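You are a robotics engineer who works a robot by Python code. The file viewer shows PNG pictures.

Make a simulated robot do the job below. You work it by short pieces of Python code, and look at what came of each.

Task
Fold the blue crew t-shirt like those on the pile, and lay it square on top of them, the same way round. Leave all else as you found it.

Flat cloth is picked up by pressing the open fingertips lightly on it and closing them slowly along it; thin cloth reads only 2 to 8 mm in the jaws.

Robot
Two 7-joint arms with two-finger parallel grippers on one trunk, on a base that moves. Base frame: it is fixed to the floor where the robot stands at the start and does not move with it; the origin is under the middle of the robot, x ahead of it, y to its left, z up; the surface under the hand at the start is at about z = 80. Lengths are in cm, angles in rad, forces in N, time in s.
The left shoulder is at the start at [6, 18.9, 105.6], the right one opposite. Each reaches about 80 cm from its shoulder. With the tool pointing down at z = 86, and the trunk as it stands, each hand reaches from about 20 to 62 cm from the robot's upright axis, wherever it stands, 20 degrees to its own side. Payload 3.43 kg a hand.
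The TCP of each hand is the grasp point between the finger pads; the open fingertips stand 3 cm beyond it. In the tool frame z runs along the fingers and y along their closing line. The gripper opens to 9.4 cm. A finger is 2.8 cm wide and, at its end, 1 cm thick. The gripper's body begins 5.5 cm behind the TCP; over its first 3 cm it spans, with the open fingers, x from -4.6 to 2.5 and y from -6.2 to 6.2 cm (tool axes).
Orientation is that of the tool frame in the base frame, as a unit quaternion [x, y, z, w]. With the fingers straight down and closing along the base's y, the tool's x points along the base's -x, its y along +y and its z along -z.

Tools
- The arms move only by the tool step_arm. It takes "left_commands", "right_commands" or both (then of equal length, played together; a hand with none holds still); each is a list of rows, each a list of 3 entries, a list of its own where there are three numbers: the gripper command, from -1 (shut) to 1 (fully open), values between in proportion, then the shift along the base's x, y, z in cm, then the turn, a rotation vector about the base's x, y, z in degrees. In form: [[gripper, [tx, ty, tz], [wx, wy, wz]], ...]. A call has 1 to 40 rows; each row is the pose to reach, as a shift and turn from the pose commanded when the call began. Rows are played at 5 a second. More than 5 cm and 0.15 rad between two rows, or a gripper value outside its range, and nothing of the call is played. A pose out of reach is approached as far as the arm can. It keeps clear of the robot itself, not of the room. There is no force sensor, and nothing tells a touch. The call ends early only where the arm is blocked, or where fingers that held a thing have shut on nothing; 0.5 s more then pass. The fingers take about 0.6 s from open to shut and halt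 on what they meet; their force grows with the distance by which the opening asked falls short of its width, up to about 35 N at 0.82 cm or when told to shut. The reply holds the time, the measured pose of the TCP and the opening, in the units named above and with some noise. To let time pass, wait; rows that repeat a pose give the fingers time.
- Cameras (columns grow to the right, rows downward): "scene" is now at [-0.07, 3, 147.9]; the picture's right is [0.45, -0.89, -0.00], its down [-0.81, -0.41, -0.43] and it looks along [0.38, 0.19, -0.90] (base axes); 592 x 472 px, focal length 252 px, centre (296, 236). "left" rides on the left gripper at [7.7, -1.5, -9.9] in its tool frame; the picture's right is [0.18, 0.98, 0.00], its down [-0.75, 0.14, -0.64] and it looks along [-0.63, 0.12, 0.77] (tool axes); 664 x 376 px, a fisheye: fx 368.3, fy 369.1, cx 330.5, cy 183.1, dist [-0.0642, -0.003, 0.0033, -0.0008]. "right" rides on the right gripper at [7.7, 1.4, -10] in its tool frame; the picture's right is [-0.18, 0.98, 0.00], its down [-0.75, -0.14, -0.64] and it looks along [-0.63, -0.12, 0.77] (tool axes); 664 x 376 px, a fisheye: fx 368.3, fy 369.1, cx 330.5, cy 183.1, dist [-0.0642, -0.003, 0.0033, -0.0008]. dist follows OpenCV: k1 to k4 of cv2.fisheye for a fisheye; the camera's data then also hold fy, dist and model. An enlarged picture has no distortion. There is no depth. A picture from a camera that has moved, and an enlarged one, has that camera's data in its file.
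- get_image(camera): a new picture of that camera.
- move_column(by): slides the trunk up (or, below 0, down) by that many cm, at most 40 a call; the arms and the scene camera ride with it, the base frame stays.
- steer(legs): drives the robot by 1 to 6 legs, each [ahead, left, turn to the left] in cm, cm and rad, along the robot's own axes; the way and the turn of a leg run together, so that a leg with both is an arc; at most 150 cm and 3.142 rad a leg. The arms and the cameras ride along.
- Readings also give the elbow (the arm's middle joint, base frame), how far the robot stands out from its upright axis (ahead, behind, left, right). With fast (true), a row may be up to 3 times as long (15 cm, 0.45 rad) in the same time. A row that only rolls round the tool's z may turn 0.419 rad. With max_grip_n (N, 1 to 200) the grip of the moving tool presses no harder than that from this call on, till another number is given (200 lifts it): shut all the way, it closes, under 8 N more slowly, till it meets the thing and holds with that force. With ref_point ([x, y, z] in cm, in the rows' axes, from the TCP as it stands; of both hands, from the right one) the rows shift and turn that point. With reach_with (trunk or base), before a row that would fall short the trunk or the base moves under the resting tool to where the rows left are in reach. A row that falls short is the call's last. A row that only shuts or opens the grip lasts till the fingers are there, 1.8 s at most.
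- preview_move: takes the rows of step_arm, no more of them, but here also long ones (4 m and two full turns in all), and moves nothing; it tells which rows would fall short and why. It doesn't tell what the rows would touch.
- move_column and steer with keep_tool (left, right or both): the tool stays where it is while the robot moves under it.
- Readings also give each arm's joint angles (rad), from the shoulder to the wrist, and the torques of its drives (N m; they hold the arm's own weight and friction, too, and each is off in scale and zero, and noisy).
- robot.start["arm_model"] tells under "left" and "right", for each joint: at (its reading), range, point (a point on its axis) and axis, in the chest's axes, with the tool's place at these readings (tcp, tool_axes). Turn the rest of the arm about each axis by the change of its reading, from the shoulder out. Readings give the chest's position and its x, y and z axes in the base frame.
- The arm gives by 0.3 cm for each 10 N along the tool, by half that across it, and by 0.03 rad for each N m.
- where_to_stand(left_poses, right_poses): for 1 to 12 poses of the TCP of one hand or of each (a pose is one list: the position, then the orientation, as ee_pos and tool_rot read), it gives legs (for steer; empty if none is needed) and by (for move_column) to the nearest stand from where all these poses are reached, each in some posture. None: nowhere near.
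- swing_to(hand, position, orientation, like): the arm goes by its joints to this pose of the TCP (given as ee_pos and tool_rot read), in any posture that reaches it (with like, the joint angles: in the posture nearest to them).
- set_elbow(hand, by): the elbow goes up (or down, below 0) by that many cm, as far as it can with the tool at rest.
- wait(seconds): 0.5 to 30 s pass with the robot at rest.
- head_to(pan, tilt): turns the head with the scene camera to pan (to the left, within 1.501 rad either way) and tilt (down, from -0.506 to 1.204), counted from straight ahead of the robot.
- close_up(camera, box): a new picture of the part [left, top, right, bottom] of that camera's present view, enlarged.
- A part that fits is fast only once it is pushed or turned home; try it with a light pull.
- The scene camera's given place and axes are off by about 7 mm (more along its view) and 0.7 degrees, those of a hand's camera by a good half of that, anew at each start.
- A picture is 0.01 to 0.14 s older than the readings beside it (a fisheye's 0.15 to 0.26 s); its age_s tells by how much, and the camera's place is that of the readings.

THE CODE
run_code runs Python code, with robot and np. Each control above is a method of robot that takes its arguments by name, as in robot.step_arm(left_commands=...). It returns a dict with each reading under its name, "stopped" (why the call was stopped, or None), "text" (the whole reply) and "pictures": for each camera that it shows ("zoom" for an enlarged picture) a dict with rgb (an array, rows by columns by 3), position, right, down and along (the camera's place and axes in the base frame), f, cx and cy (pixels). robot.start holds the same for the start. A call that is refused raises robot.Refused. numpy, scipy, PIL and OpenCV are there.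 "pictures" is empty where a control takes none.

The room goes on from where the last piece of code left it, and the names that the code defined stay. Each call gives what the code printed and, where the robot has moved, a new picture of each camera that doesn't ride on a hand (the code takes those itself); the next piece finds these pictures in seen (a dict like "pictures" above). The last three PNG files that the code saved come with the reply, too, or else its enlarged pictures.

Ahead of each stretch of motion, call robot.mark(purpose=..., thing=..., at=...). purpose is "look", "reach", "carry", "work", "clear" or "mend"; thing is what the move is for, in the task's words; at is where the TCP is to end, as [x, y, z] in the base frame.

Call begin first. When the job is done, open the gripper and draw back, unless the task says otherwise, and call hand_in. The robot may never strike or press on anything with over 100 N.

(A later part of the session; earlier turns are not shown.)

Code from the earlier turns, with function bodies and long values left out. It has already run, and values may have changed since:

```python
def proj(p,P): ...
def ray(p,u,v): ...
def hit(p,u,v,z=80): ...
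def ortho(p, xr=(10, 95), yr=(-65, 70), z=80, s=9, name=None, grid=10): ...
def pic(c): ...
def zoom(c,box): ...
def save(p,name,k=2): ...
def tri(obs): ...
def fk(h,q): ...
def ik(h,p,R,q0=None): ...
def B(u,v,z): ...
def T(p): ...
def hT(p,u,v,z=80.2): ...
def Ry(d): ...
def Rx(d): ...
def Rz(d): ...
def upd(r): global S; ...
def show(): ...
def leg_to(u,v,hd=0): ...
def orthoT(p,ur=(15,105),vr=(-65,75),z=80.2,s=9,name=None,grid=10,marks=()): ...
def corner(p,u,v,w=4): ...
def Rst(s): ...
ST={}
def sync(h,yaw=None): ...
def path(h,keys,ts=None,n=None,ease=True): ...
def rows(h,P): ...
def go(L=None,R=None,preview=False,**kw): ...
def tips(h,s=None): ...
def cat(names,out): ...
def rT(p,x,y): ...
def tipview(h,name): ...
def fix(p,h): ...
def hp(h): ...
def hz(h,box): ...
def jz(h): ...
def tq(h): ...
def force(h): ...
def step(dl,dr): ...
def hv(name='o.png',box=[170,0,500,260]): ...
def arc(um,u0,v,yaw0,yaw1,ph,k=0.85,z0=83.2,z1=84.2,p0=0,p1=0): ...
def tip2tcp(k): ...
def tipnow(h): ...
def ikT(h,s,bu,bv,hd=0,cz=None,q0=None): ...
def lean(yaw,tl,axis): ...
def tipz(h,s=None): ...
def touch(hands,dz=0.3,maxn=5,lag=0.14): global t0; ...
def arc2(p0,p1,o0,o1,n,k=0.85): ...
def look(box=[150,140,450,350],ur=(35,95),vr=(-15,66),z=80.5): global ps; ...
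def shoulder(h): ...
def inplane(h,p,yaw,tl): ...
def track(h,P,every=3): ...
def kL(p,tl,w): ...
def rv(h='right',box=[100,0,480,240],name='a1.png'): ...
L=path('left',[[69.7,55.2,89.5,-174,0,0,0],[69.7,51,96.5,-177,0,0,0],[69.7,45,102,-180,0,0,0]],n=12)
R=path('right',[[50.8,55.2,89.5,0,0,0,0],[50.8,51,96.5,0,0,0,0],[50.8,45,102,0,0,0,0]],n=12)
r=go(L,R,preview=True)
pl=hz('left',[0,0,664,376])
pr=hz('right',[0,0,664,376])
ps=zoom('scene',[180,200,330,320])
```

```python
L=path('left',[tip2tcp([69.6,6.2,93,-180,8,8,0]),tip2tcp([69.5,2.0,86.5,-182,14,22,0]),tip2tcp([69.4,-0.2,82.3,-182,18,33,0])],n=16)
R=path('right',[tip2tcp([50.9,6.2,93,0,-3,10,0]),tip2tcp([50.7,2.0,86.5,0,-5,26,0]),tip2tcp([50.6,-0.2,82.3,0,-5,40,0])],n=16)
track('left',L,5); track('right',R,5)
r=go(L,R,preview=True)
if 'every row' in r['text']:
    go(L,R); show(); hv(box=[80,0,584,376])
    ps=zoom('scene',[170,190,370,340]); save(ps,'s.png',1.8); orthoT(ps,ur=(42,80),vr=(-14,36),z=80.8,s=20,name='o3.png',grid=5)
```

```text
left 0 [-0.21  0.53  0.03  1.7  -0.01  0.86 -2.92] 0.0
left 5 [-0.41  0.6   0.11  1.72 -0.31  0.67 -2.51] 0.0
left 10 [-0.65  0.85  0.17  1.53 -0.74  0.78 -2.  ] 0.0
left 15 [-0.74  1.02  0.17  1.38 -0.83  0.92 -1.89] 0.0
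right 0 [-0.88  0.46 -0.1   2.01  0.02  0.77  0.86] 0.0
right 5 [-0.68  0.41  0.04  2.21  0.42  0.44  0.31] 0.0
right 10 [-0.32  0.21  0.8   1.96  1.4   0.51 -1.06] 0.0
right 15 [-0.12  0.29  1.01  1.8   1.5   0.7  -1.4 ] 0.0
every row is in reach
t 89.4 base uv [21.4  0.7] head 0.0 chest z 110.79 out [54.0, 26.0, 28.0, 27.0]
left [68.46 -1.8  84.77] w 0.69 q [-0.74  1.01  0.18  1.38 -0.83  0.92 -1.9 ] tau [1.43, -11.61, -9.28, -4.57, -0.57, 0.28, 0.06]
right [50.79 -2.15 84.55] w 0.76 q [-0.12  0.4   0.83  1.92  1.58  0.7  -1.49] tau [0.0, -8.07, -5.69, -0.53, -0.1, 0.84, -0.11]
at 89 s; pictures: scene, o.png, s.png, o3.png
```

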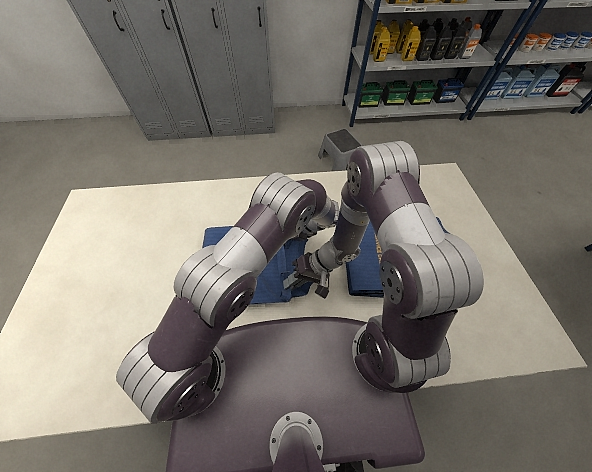

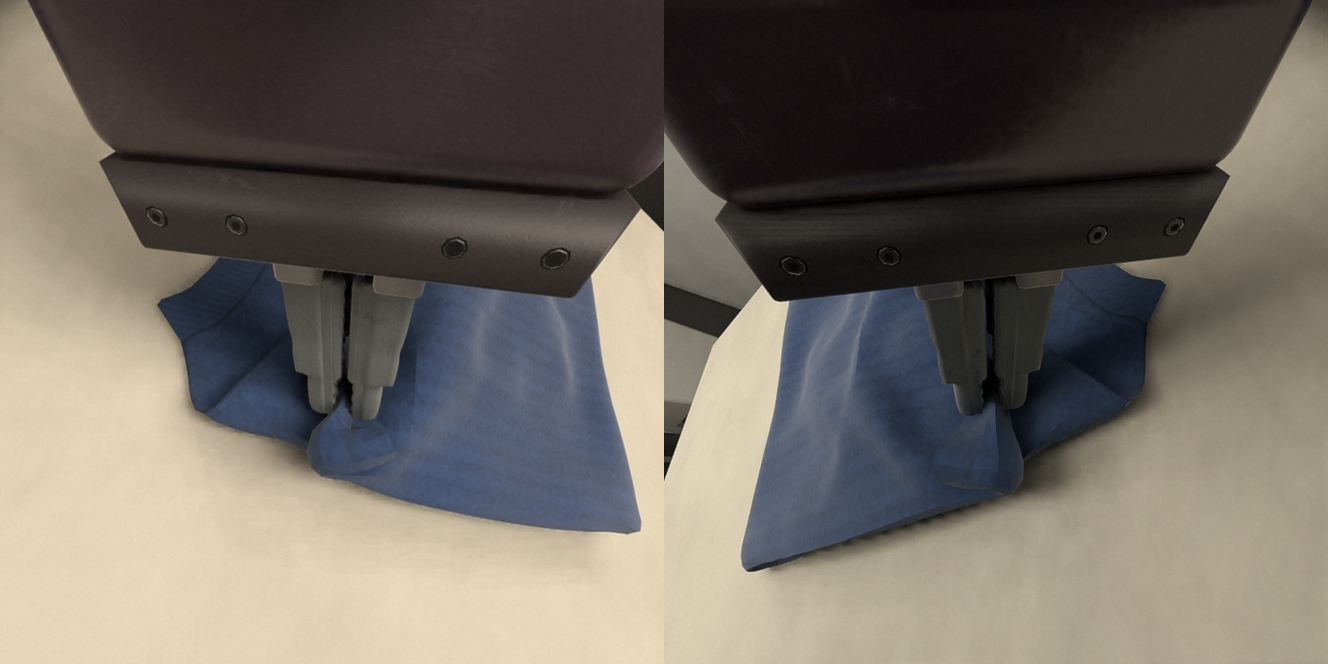

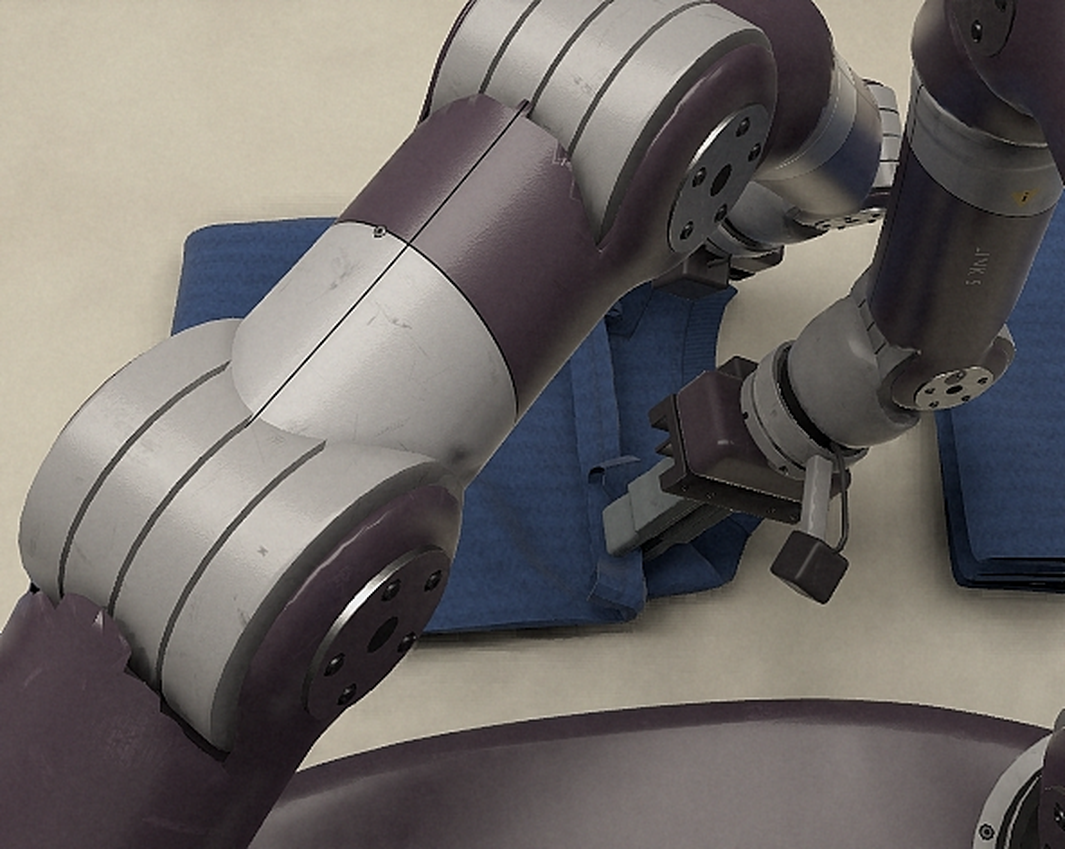

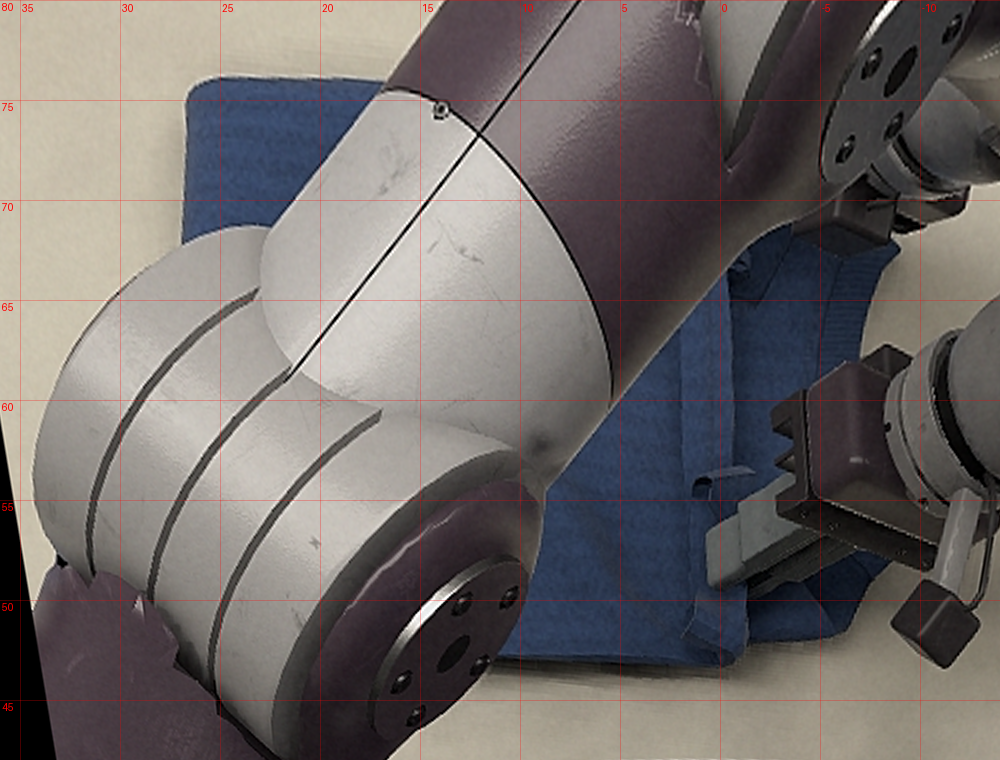

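```python
robot.mark(purpose='clear',thing='hem of the blue t-shirt',at=B(50.6,-6,88).tolist())
L=path('left',[tip2tcp([69.4,-0.3,81.9,-181,10,18,2.0]),tip2tcp([69.4,-2.2,81.5,-180,4,7,2.2]),tip2tcp([69.4,-5,81.3,-180,1,2,2.2]),tip2tcp([69.4,-7.5,81.4,-180,0,0,2.2]),tip2tcp([69.4,-6.5,85.5,-180,0,0,5])],n=22)
R=path('right',[tip2tcp([50.6,-0.3,82.0,0,-8,21,2.0]),tip2tcp([50.6,-2.2,81.7,0,-8,8,2.2]),tip2tcp([50.6,-5,81.5,0,-6,2,2.2]),tip2tcp([50.6,-7.5,81.5,0,-4,0,2.2]),tip2tcp([50.6,-6.5,85.5,0,-2,0,5])],n=22)
track('left',L,5); track('right',R,4)
r=go(L,R,preview=True)
if 'every row' in r['text']:
    go(L,R); show(); hv(box=[80,0,584,376])
    ps=zoom('scene',[170,190,370,340]); save(ps,'s.png',1.8); orthoT(ps,ur=(42,80),vr=(-14,36),z=80.8,s=20,name='o3.png',grid=5)
```

```text
left 0 [-0.73  1.    0.18  1.39 -0.8   0.89 -1.91] 0.0
left 5 [-0.61  0.93  0.16  1.45 -0.52  0.7  -2.15] 0.0
left 10 [-0.54  0.97  0.11  1.41 -0.13  0.66 -2.5 ] 0.0
left 15 [-0.57  1.04  0.07  1.32  0.    0.72 -2.57] 0.0
left 20 [-0.56  0.96  0.06  1.36  0.    0.76 -2.58] 0.0
left 21 [-0.56  0.94  0.06  1.37  0.    0.77 -2.59] 0.0
right 0 [-0.15  0.4   0.81  1.94  1.56  0.66 -1.44] 0.0
right 4 [-0.33  0.45  0.59  2.03  1.39  0.43 -1.08] 0.0
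right 8 [-0.45  0.63  0.23  2.2   0.95  0.24 -0.5 ] 0.0
right 12 [-0.45  0.72  0.06  2.34  0.57  0.13 -0.12] 0.0
right 16 [-0.41  0.71  0.04  2.4   0.48  0.06 -0.07] 0.0
right 20 [-0.44  0.66 -0.1   2.5   0.15  0.11  0.29] 0.0
right 21 [-0.46  0.64 -0.11  2.51  0.12  0.13  0.34] 0.0
every row is in reach
t 94.3 base uv [21.4  0.7] head 0.0 chest z 110.79 out [59.0, 26.0, 28.0, 28.0]
left [69.46 -6.46 88.53] w 4.98 q [-0.55  0.92  0.08  1.36  0.    0.77 -2.6 ] tau [1.44, -11.51, -9.95, -5.62, -0.25, 0.02, 0.07]
right [50.67 -6.47 88.43] w 5.02 q [-0.46  0.64 -0.12  2.51  0.13  0.14  0.33] tau [0.53, -9.3, -5.05, -1.64, 0.07, 0.2, -0.11]
at 94 s; pictures: scene, o.png, s.png, o3.png
```

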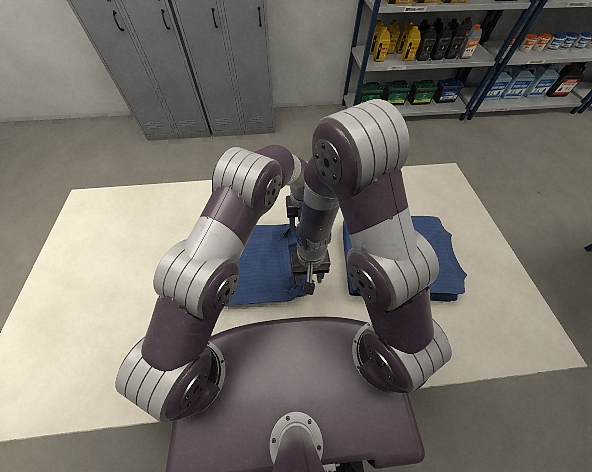

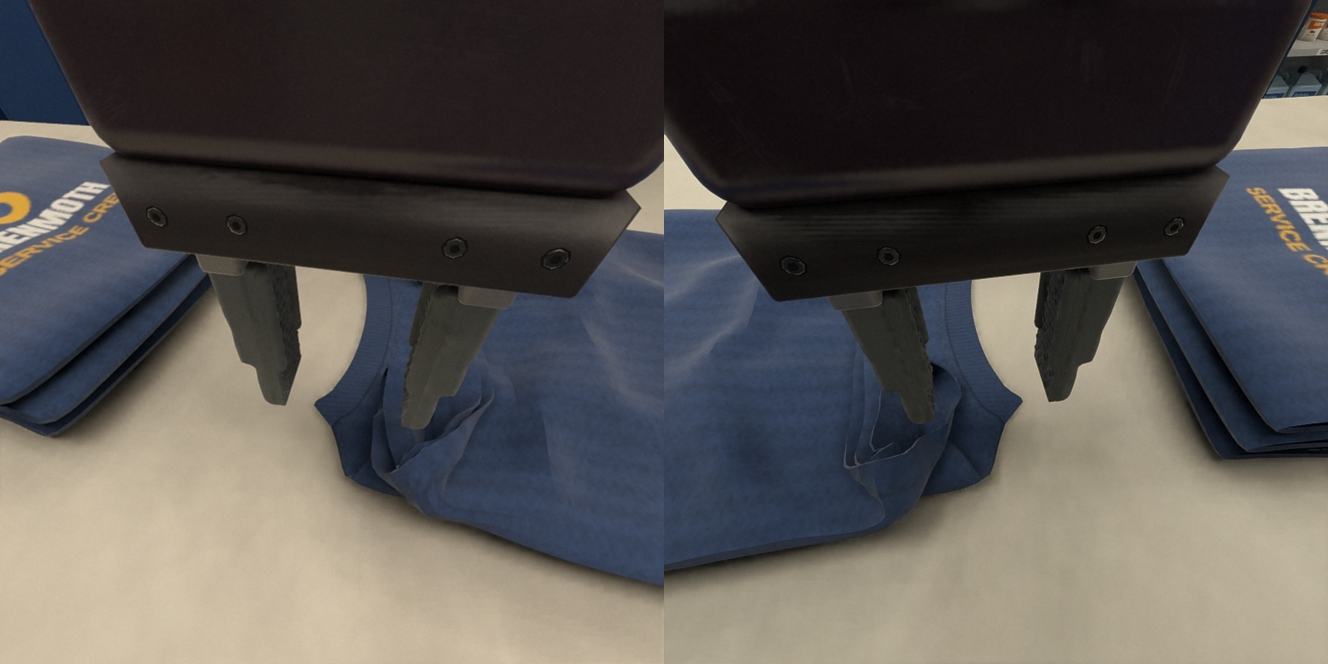

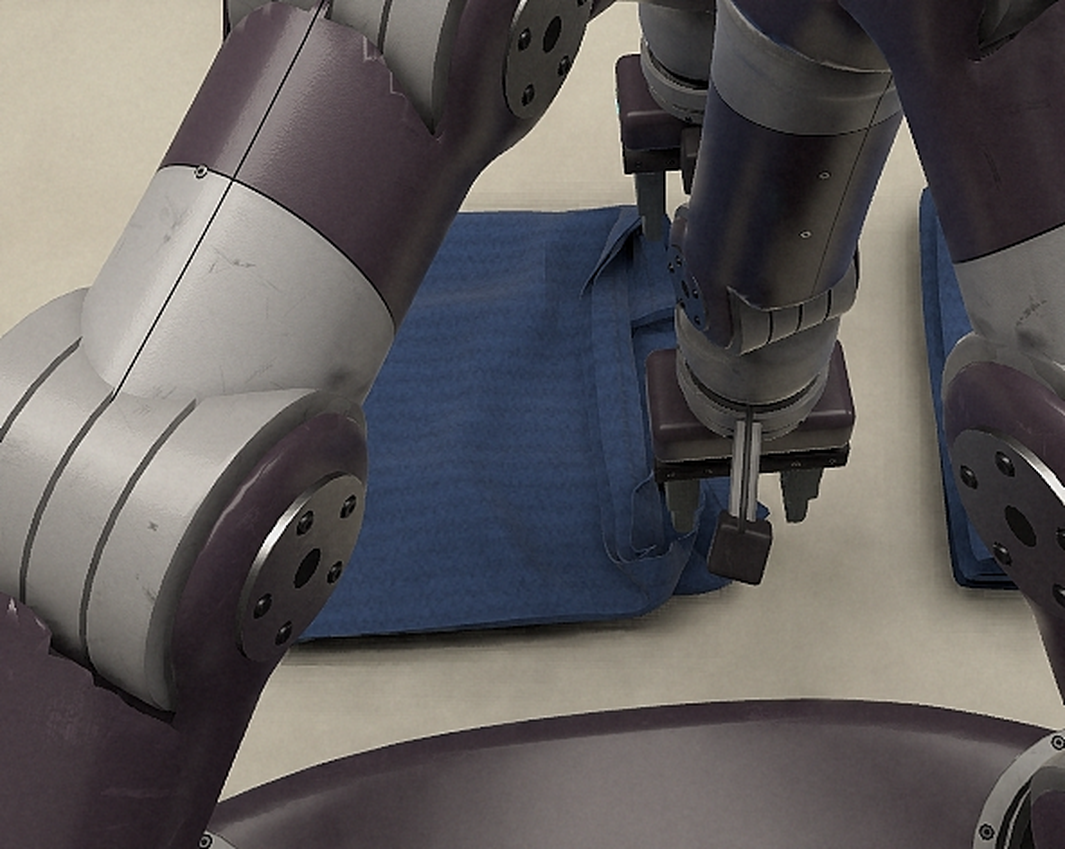

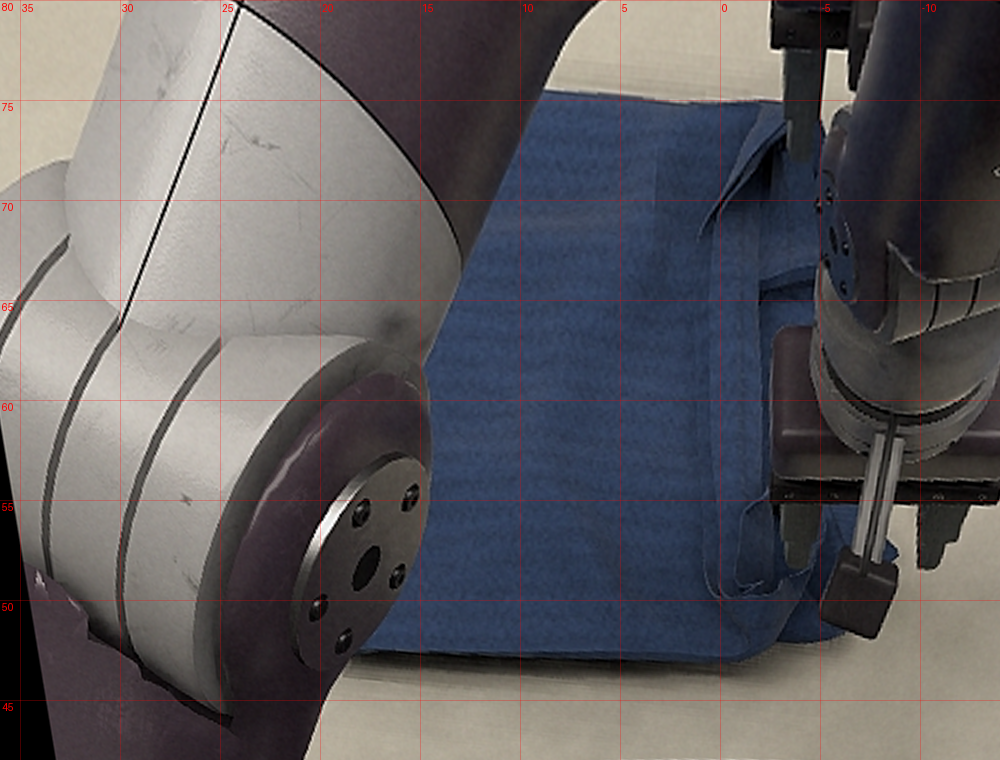

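```python
pl=rv('left',[130,0,400,190],'a1.png'); pr=rv('right',[260,0,530,190],'a2.png')
pq=zoom('scene',[255,218,335,308]); save(pq,'a3.png',1.8)
```

```text
at 94 s; pictures: a1.png, a2.png, a3.png
```

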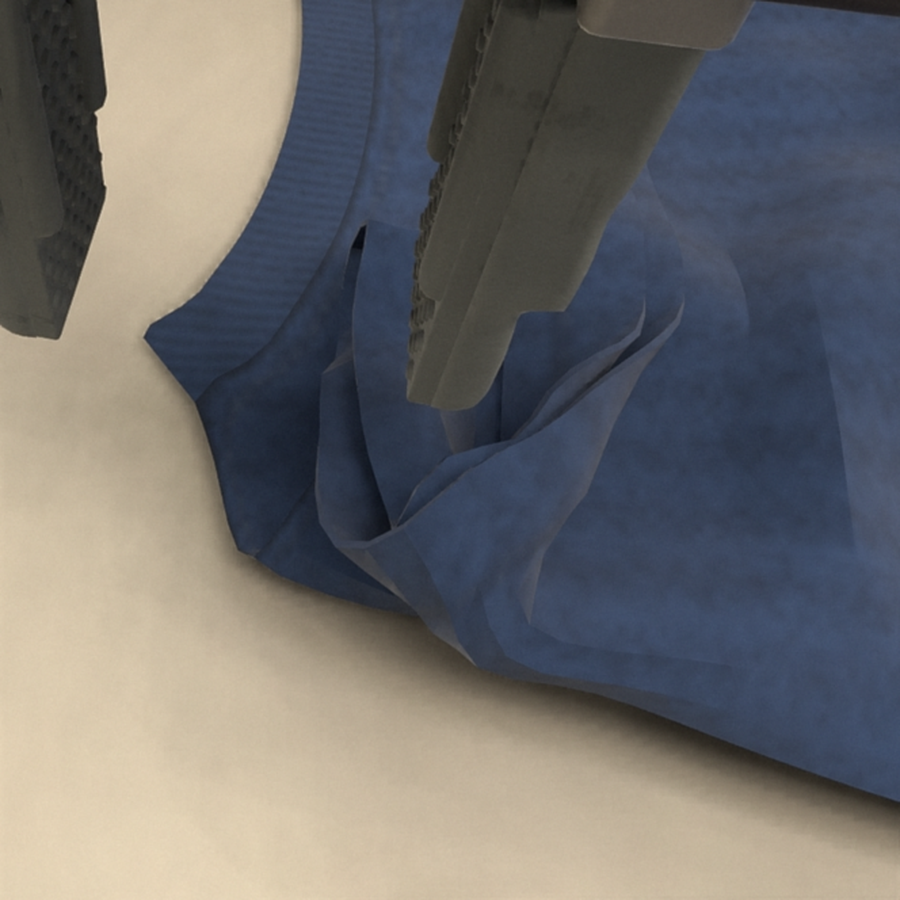

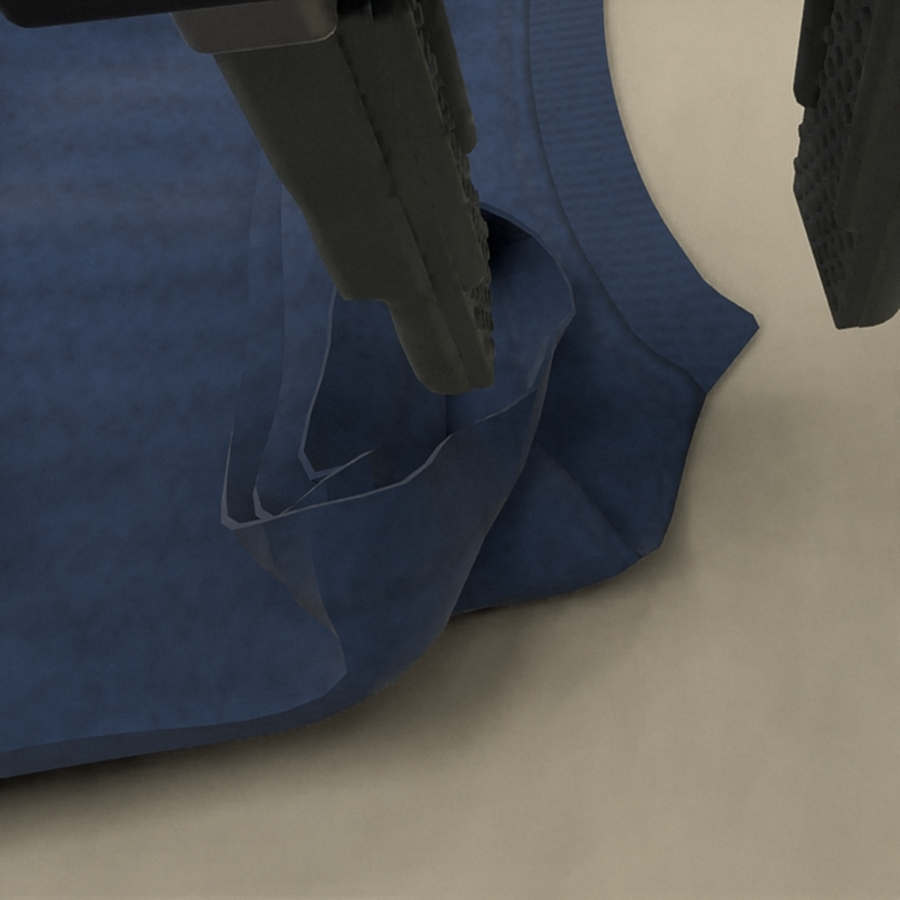

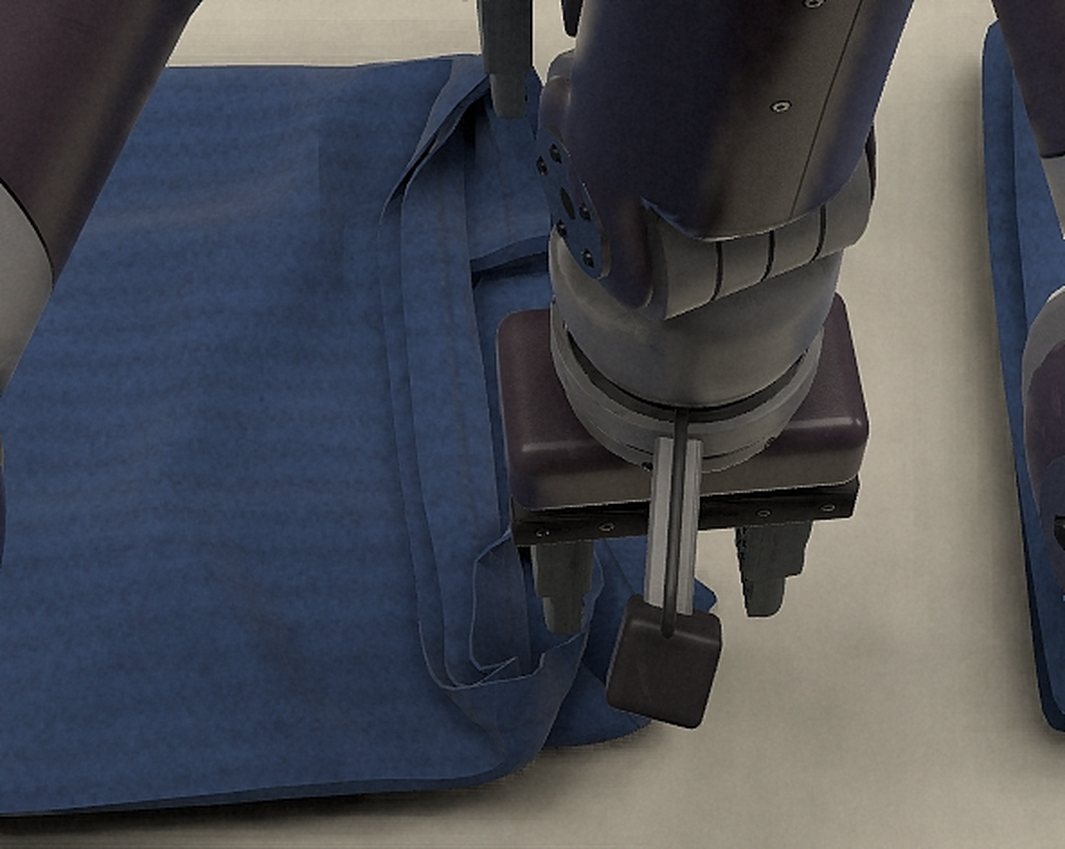

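```python
def unrot(x,y): return 663.5-x*664/900,663.5-y*664/900
X,e=tri([(pr,*unrot(228,522)),(pq,445/1.8,686/1.8)]); print('near cup back corner',T(X).round(1),e)
X,e=tri([(pr,*unrot(440,442)),(pq,541/1.8,657/1.8)]); print('near cup side',T(X).round(1),e)
X,e=tri([(pl,*unrot(683,305)),(pq,384/1.8,215/1.8)]); print('far lip',T(X).round(1),e)
print('near shoulder',[hT(pr,*unrot(x,y),80.3) for x,y in [(660,548),(706,396),(758,325),(455,612)]])
print('far shoulder',[hT(pl,*unrot(x,y),80.3) for x,y in [(243,552),(196,400),(146,336),(410,612)]])
print('mid lip free edge',[hT(pq,x/1.8,y/1.8,82.2) for x,y in [(388,380),(490,400)]])
def kf(u,vp,vm,zp,zm,yaw,pitch=0):
    # inner faces of the +v and -v fingertips
    w=np.hypot(vp-vm,zp-zm); return tip2tcp([u,(vp+vm)/2,(zp+zm)/2,yaw,pitch,np.degrees(np.arctan2(zp-zm,vp-vm)),w])
L=path('left',[kf(69.5,2.6,-6.75,85,84.6,-180),kf(69.5,2.6,-6.75,81.05,80.3,-180)],n=10)
R=path('right',[kf(50.6,2.6,-6.75,85,84.6,0,-3),kf(50.6,2.6,-6.75,81.15,80.45,0,-3)],n=10)
track('right',R)
r=go(L,R,preview=True)
```

```text
near cup back corner [48.8  0.1 84.1] [0.18, 0.18]
near cup side [49.6 -2.9 83.6] [0.17, 0.17]
far lip [66.8  1.  83.1] [0.1, 0.1]
near shoulder [array([48.1, -6.1, 80.3]), array([50.8, -7.5, 80.3]), array([52.1, -8.9, 80.3]), array([47.7, -2.4, 80.3])]
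far shoulder [array([71.6, -6. , 80.3]), array([68.9, -7.4, 80.3]), array([67.7, -8.7, 80.3]), array([72. , -3. , 80.3])]
mid lip free edge [array([60.7,  1.2, 82.2]), array([59.6, -2.2, 82.2])]
right 0 [-0.48  0.65 -0.12  2.5   0.16  0.15  0.32] 0.0
right 3 [-0.55  0.68 -0.12  2.44  0.32  0.18  0.24] 0.0
right 6 [-0.55  0.68 -0.    2.38  0.64  0.13 -0.1 ] 0.0
right 9 [-0.53  0.56  0.38  2.15  0.93  0.11 -0.4 ] 0.0
every row is in reach
at 94 s; pictures: scene
```

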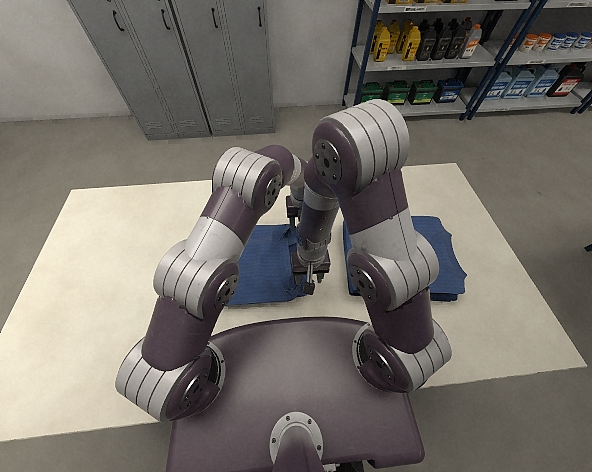

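```python
robot.mark(purpose='mend',thing='curled hem of the blue t-shirt',at=B(50.6,-5,84).tolist())
L=path('left',[kf(69.5,2.4,-6.95,85.3,84.9,-180),kf(69.5,2.4,-6.95,81.3,80.7,-180)],n=10)
R=path('right',[kf(50.4,2.4,-6.95,85.3,84.9,0,-5),kf(50.4,2.4,-6.95,81.45,80.9,0,-5)],n=10)
def seg(a,b,n): return np.array([np.array(a)+(np.array(b)-np.array(a))*(i+1)/n for i in range(n)])
L2=np.array([kf(69.5,vp,-6.95,81.3-0.2*f,80.7,-180) for f,vp in zip(np.linspace(0,1,9)[1:],np.linspace(2.4,-2.6,9)[1:])])
R2=np.array([kf(50.4,vp,-6.95,81.45-0.2*f,80.9,0,-5) for f,vp in zip(np.linspace(0,1,9)[1:],np.linspace(2.4,-2.6,9)[1:])])
go(np.vstack([L,L2]),np.vstack([R,R2])); show()
pl=rv('left',[170,0,500,230],'a1.png'); pr=rv('right',[170,0,500,230],'a2.png')
pq=zoom('scene',[255,218,335,308]); save(pq,'a3.png',1.8)
```

```text
t 98.1 base uv [21.4  0.7] head 0.0 chest z 110.44 out [59.0, 26.0, 28.0, 28.0]
left [69.5  -4.96 83.95] w 4.42 q [-0.56  1.07 -0.02  1.38 -0.11  0.76 -2.51] tau [1.24, -12.26, -9.48, -5.07, -0.21, -0.08, 0.03]
right [50.61 -4.98 84.06] w 4.36 q [-0.44  0.56  0.32  2.21  0.9   0.14 -0.46] tau [0.28, -8.7, -5.47, -0.86, -0.08, 0.06, -0.02]
at 99 s; pictures: scene, a1.png, a2.png, a3.png
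```

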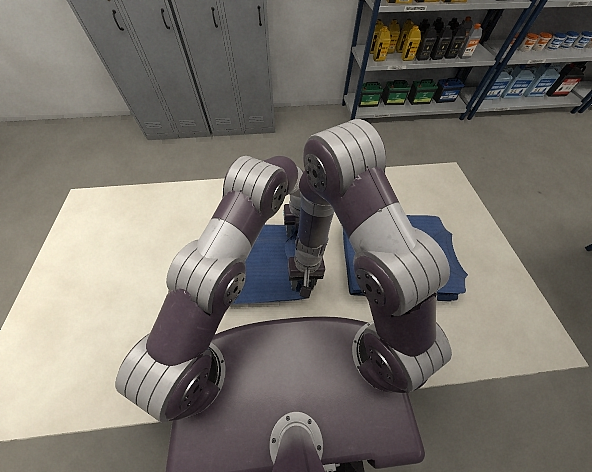

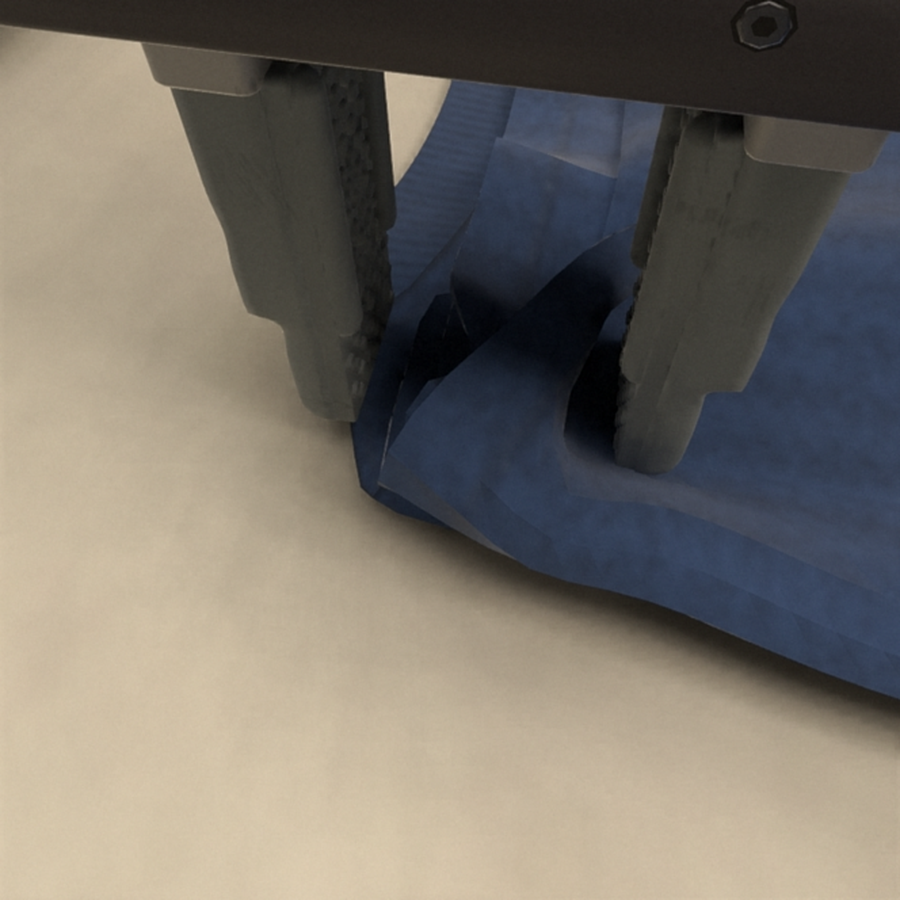

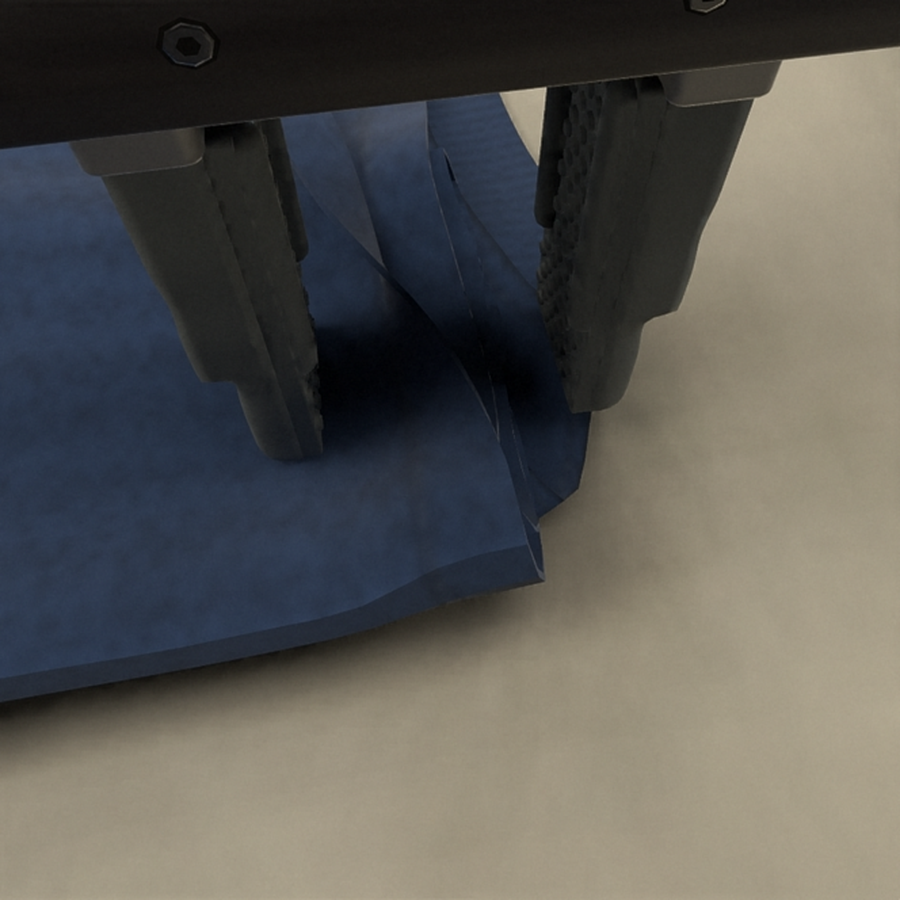

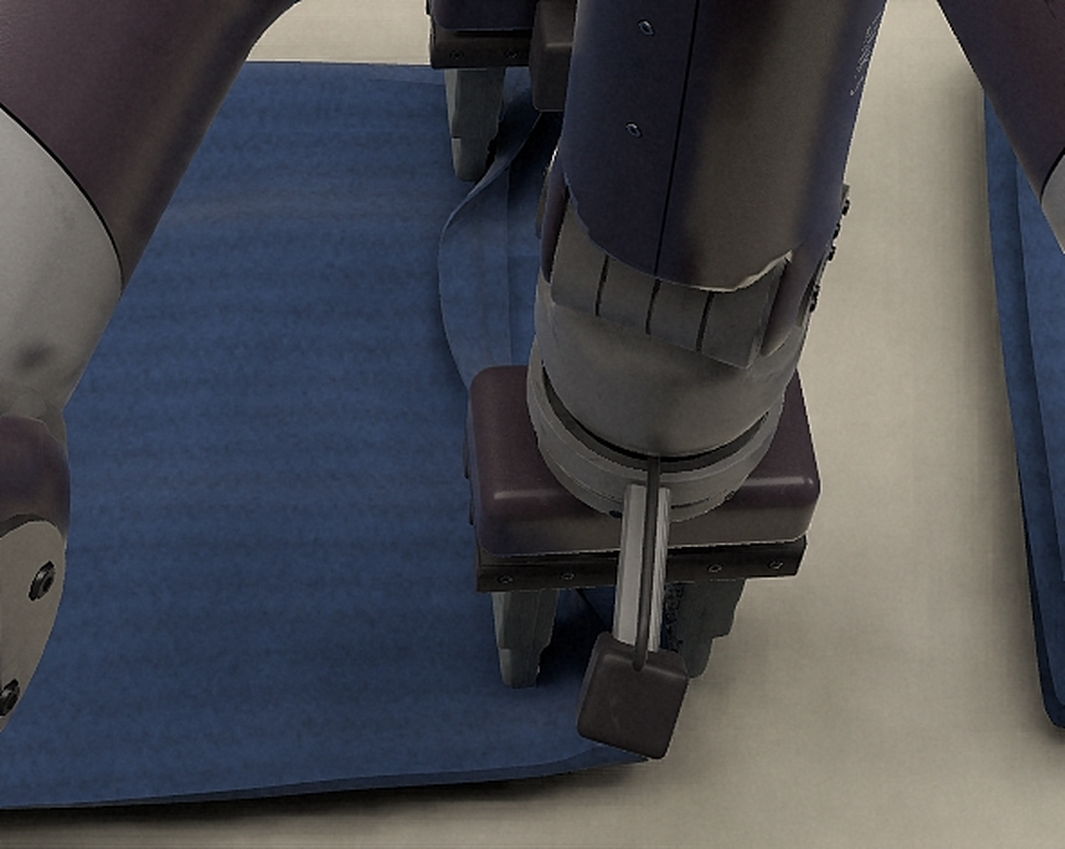

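```python
robot.mark(purpose='reach',thing='collar end of the folded blue t-shirt',at=B(50.6,-3.5,83.7).tolist())
def kp(u,vp,zp,w,th,yaw,pitch=0,wc=None):
    t=np.radians(th); return tip2tcp([u,vp-w/2*np.cos(t),zp-w/2*np.sin(t),yaw,pitch,th,w if wc is None else wc])
L=path('left',[kp(69.5,-2.4,81.05,4.4,7.5,-180,3)],n=2); R=path('right',[kp(50.4,-2.4,81.2,4.4,7.5,0,-4)],n=2)
go(L,R)
touch(['left','right'],dz=0.25,maxn=4,lag=0.22)
hv('o0.png')
def zplus(h):
    s=ST[h]; return tipnow(h)[2]+s[6]/2*np.sin(np.radians(s[5]))
print(zplus('left'),zplus('right'))
```

```text
right z 83.63 tip 80.19 lag 0.08 F 4.0
left z 83.48 tip 80.06 lag 0.03 F 0.8
left z 83.23 tip 79.81 lag 0.14 F 3.3
left z 82.98 tip 79.56 lag 0.36 F 6.8
80.3 80.95
at 102 s; pictures: scene, o0.png
```

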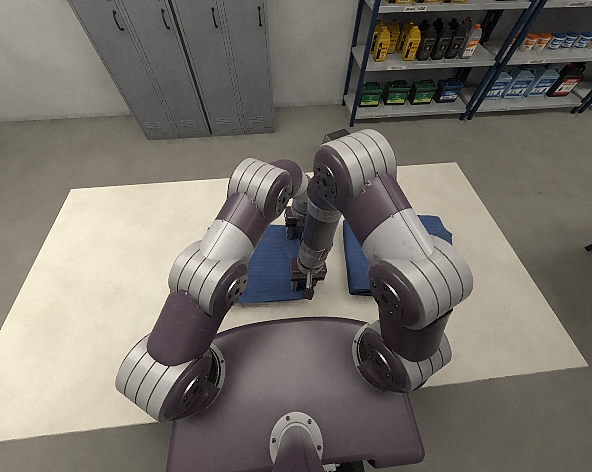

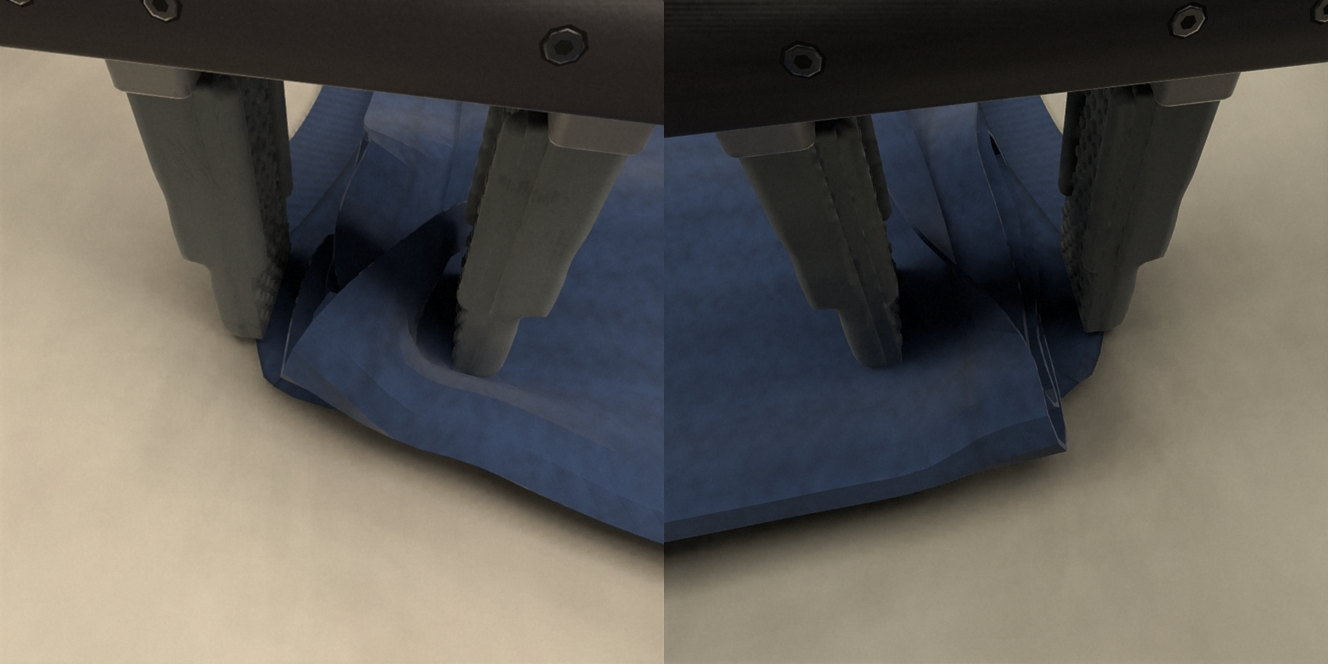

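```python
wc=list(np.linspace(4.4,0.9,11)[1:])+[0.4,0,0]
wg=[4.4]+[max(w,1.3) for w in wc[:-1]]
wg=[(a+max(b,1.3))/2 for a,b in zip(wg,wc)]
th=[min(17,np.degrees(np.arcsin(0.65/(w+0.6)))) for w in wg]
L=np.array([kp(69.5,-2.5,80.42,w,t,-180,3,c) for w,t,c in zip(wg,th,wc)])
R=np.array([kp(50.4,-2.5,80.68,w,t,0,-4,c) for w,t,c in zip(wg,th,wc)])
r=go(L,R,preview=True)
if 'every row' in r['text']:
    go(L,R); show(); print([force(h) for h in ST]); hv()
```

```text
every row is in reach
t 109.5 base uv [21.4  0.7] head 0.0 chest z 110.44 out [58.0, 26.0, 28.0, 27.0]
left [69.37 -4.14 83.44] w 0.76 q [-0.62  1.13 -0.02  1.31 -0.35  0.89 -2.28] tau [1.71, -9.56, -7.47, -3.7, -0.27, -0.1, 0.11]
right [50.6  -4.04 83.55] w 0.73 q [-0.33  0.2   0.94  1.87  1.27  0.32 -0.93] tau [0.23, -5.54, -4.88, -1.13, 0.0, 0.29, -0.03]
[5.335892295151573, 9.807049468955746]
at 110 s; pictures: scene, o.png
```

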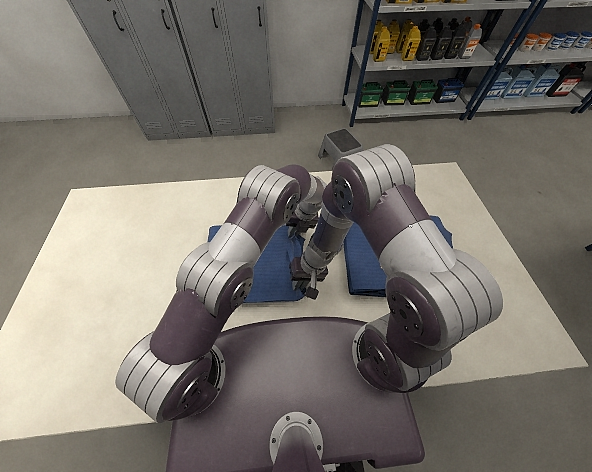

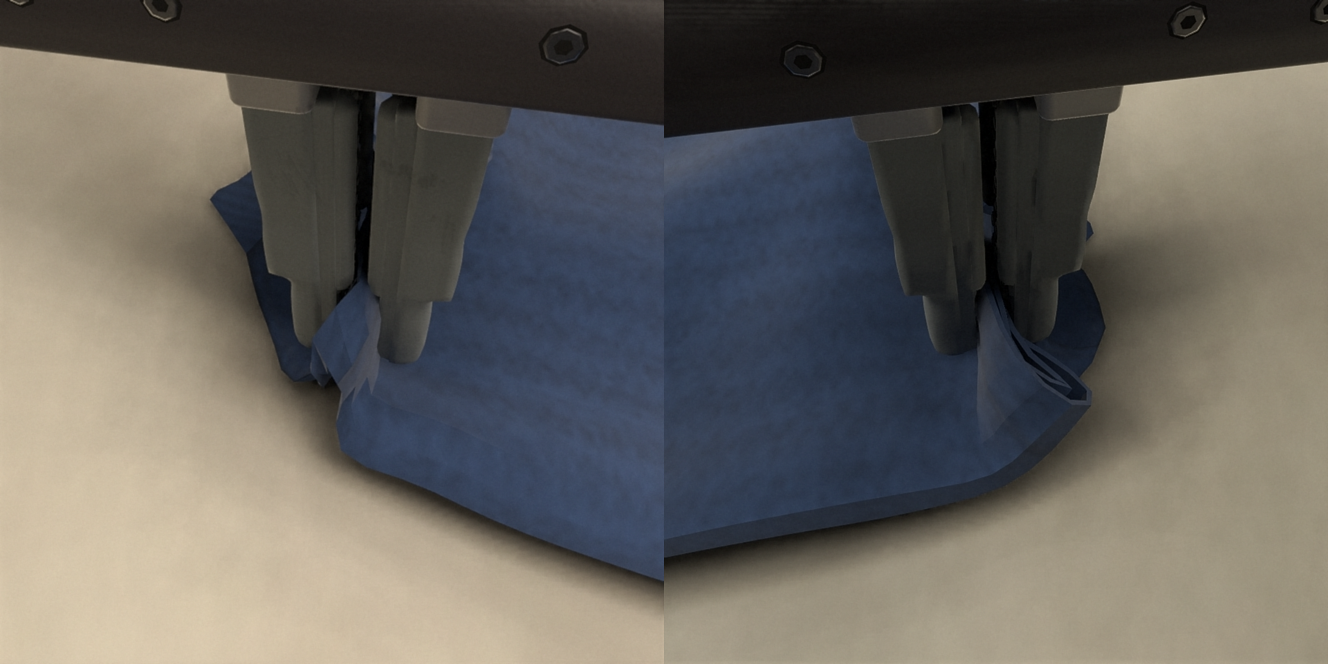

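```python
robot.mark(purpose='carry',thing='folded blue t-shirt',at=B(50.4,10,120).tolist())
L=path('left',[tip2tcp([69.6,-2.0,85,-180,3,8,0])],n=6); R=path('right',[tip2tcp([50.3,-2.0,85.2,0,-4,8,0])],n=6)
go(L,R); show(); hv(box=[130,0,530,260])
pq=zoom('scene',[235,205,345,315]); save(pq,'a3.png',1.8)
```

```text
t 111.3 base uv [21.4  0.7] head 0.0 chest z 110.41 out [58.0, 26.0, 28.0, 28.0]
left [69.48 -2.39 88.02] w 0.69 q [-0.54  0.93  0.    1.5  -0.21  0.75 -2.45] tau [1.23, -11.72, -9.55, -5.42, -0.32, 0.04, 0.12]
right [50.44 -2.4  88.1 ] w 0.69 q [-0.49  0.43  0.3   2.25  0.77  0.22 -0.27] tau [0.01, -8.51, -5.62, -1.91, -0.06, 0.24, 0.0]
at 112 s; pictures: scene, o.png, a3.png
```

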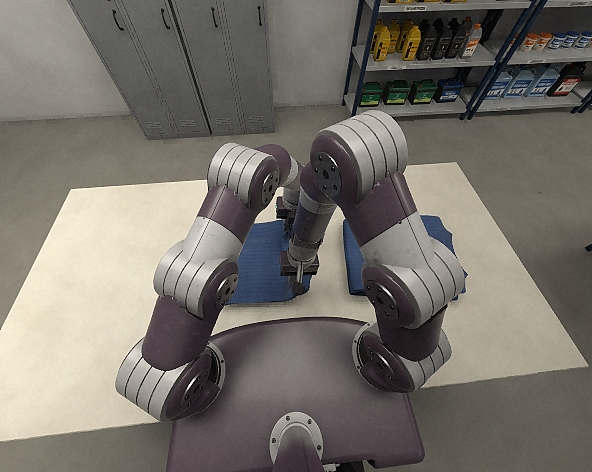

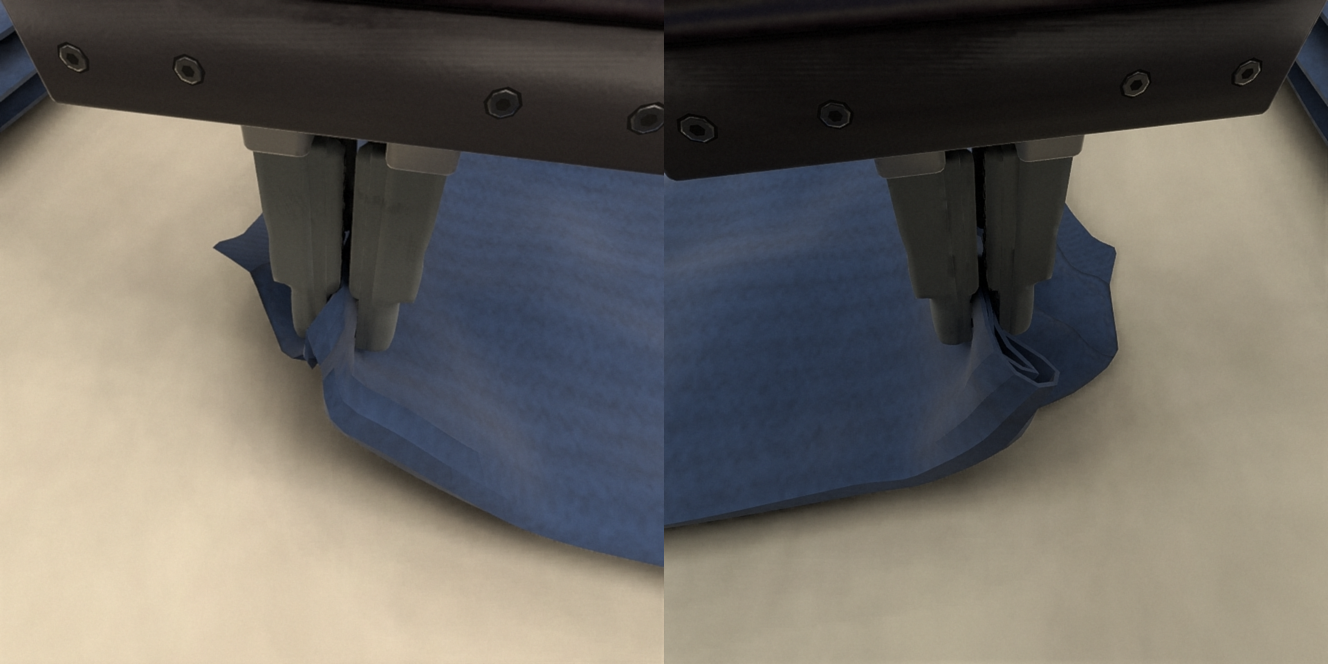

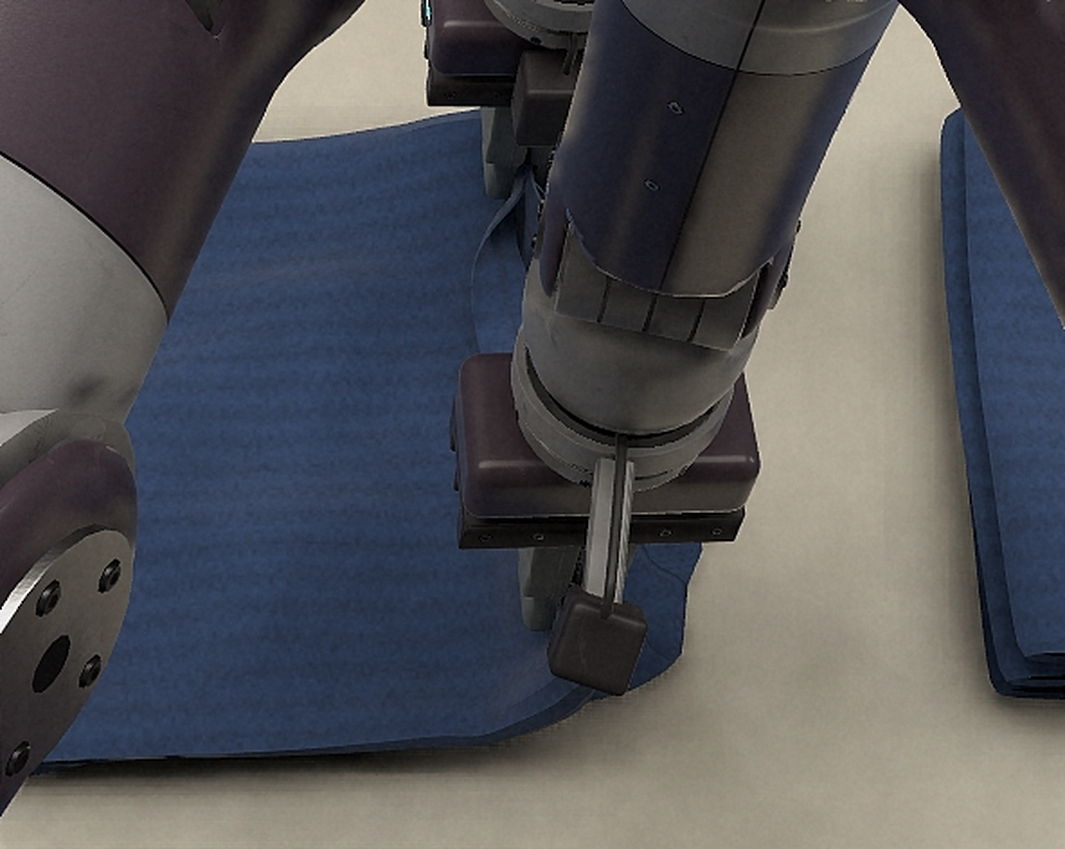

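```python
pr=rv('right',[180,0,400,170],'a2.png'); pl=rv('left',[260,0,480,170],'a1.png')
print(tipnow('right'))
```

```text
[50.3 -2.  85.2]
at 112 s; pictures: a2.png, a1.png
```

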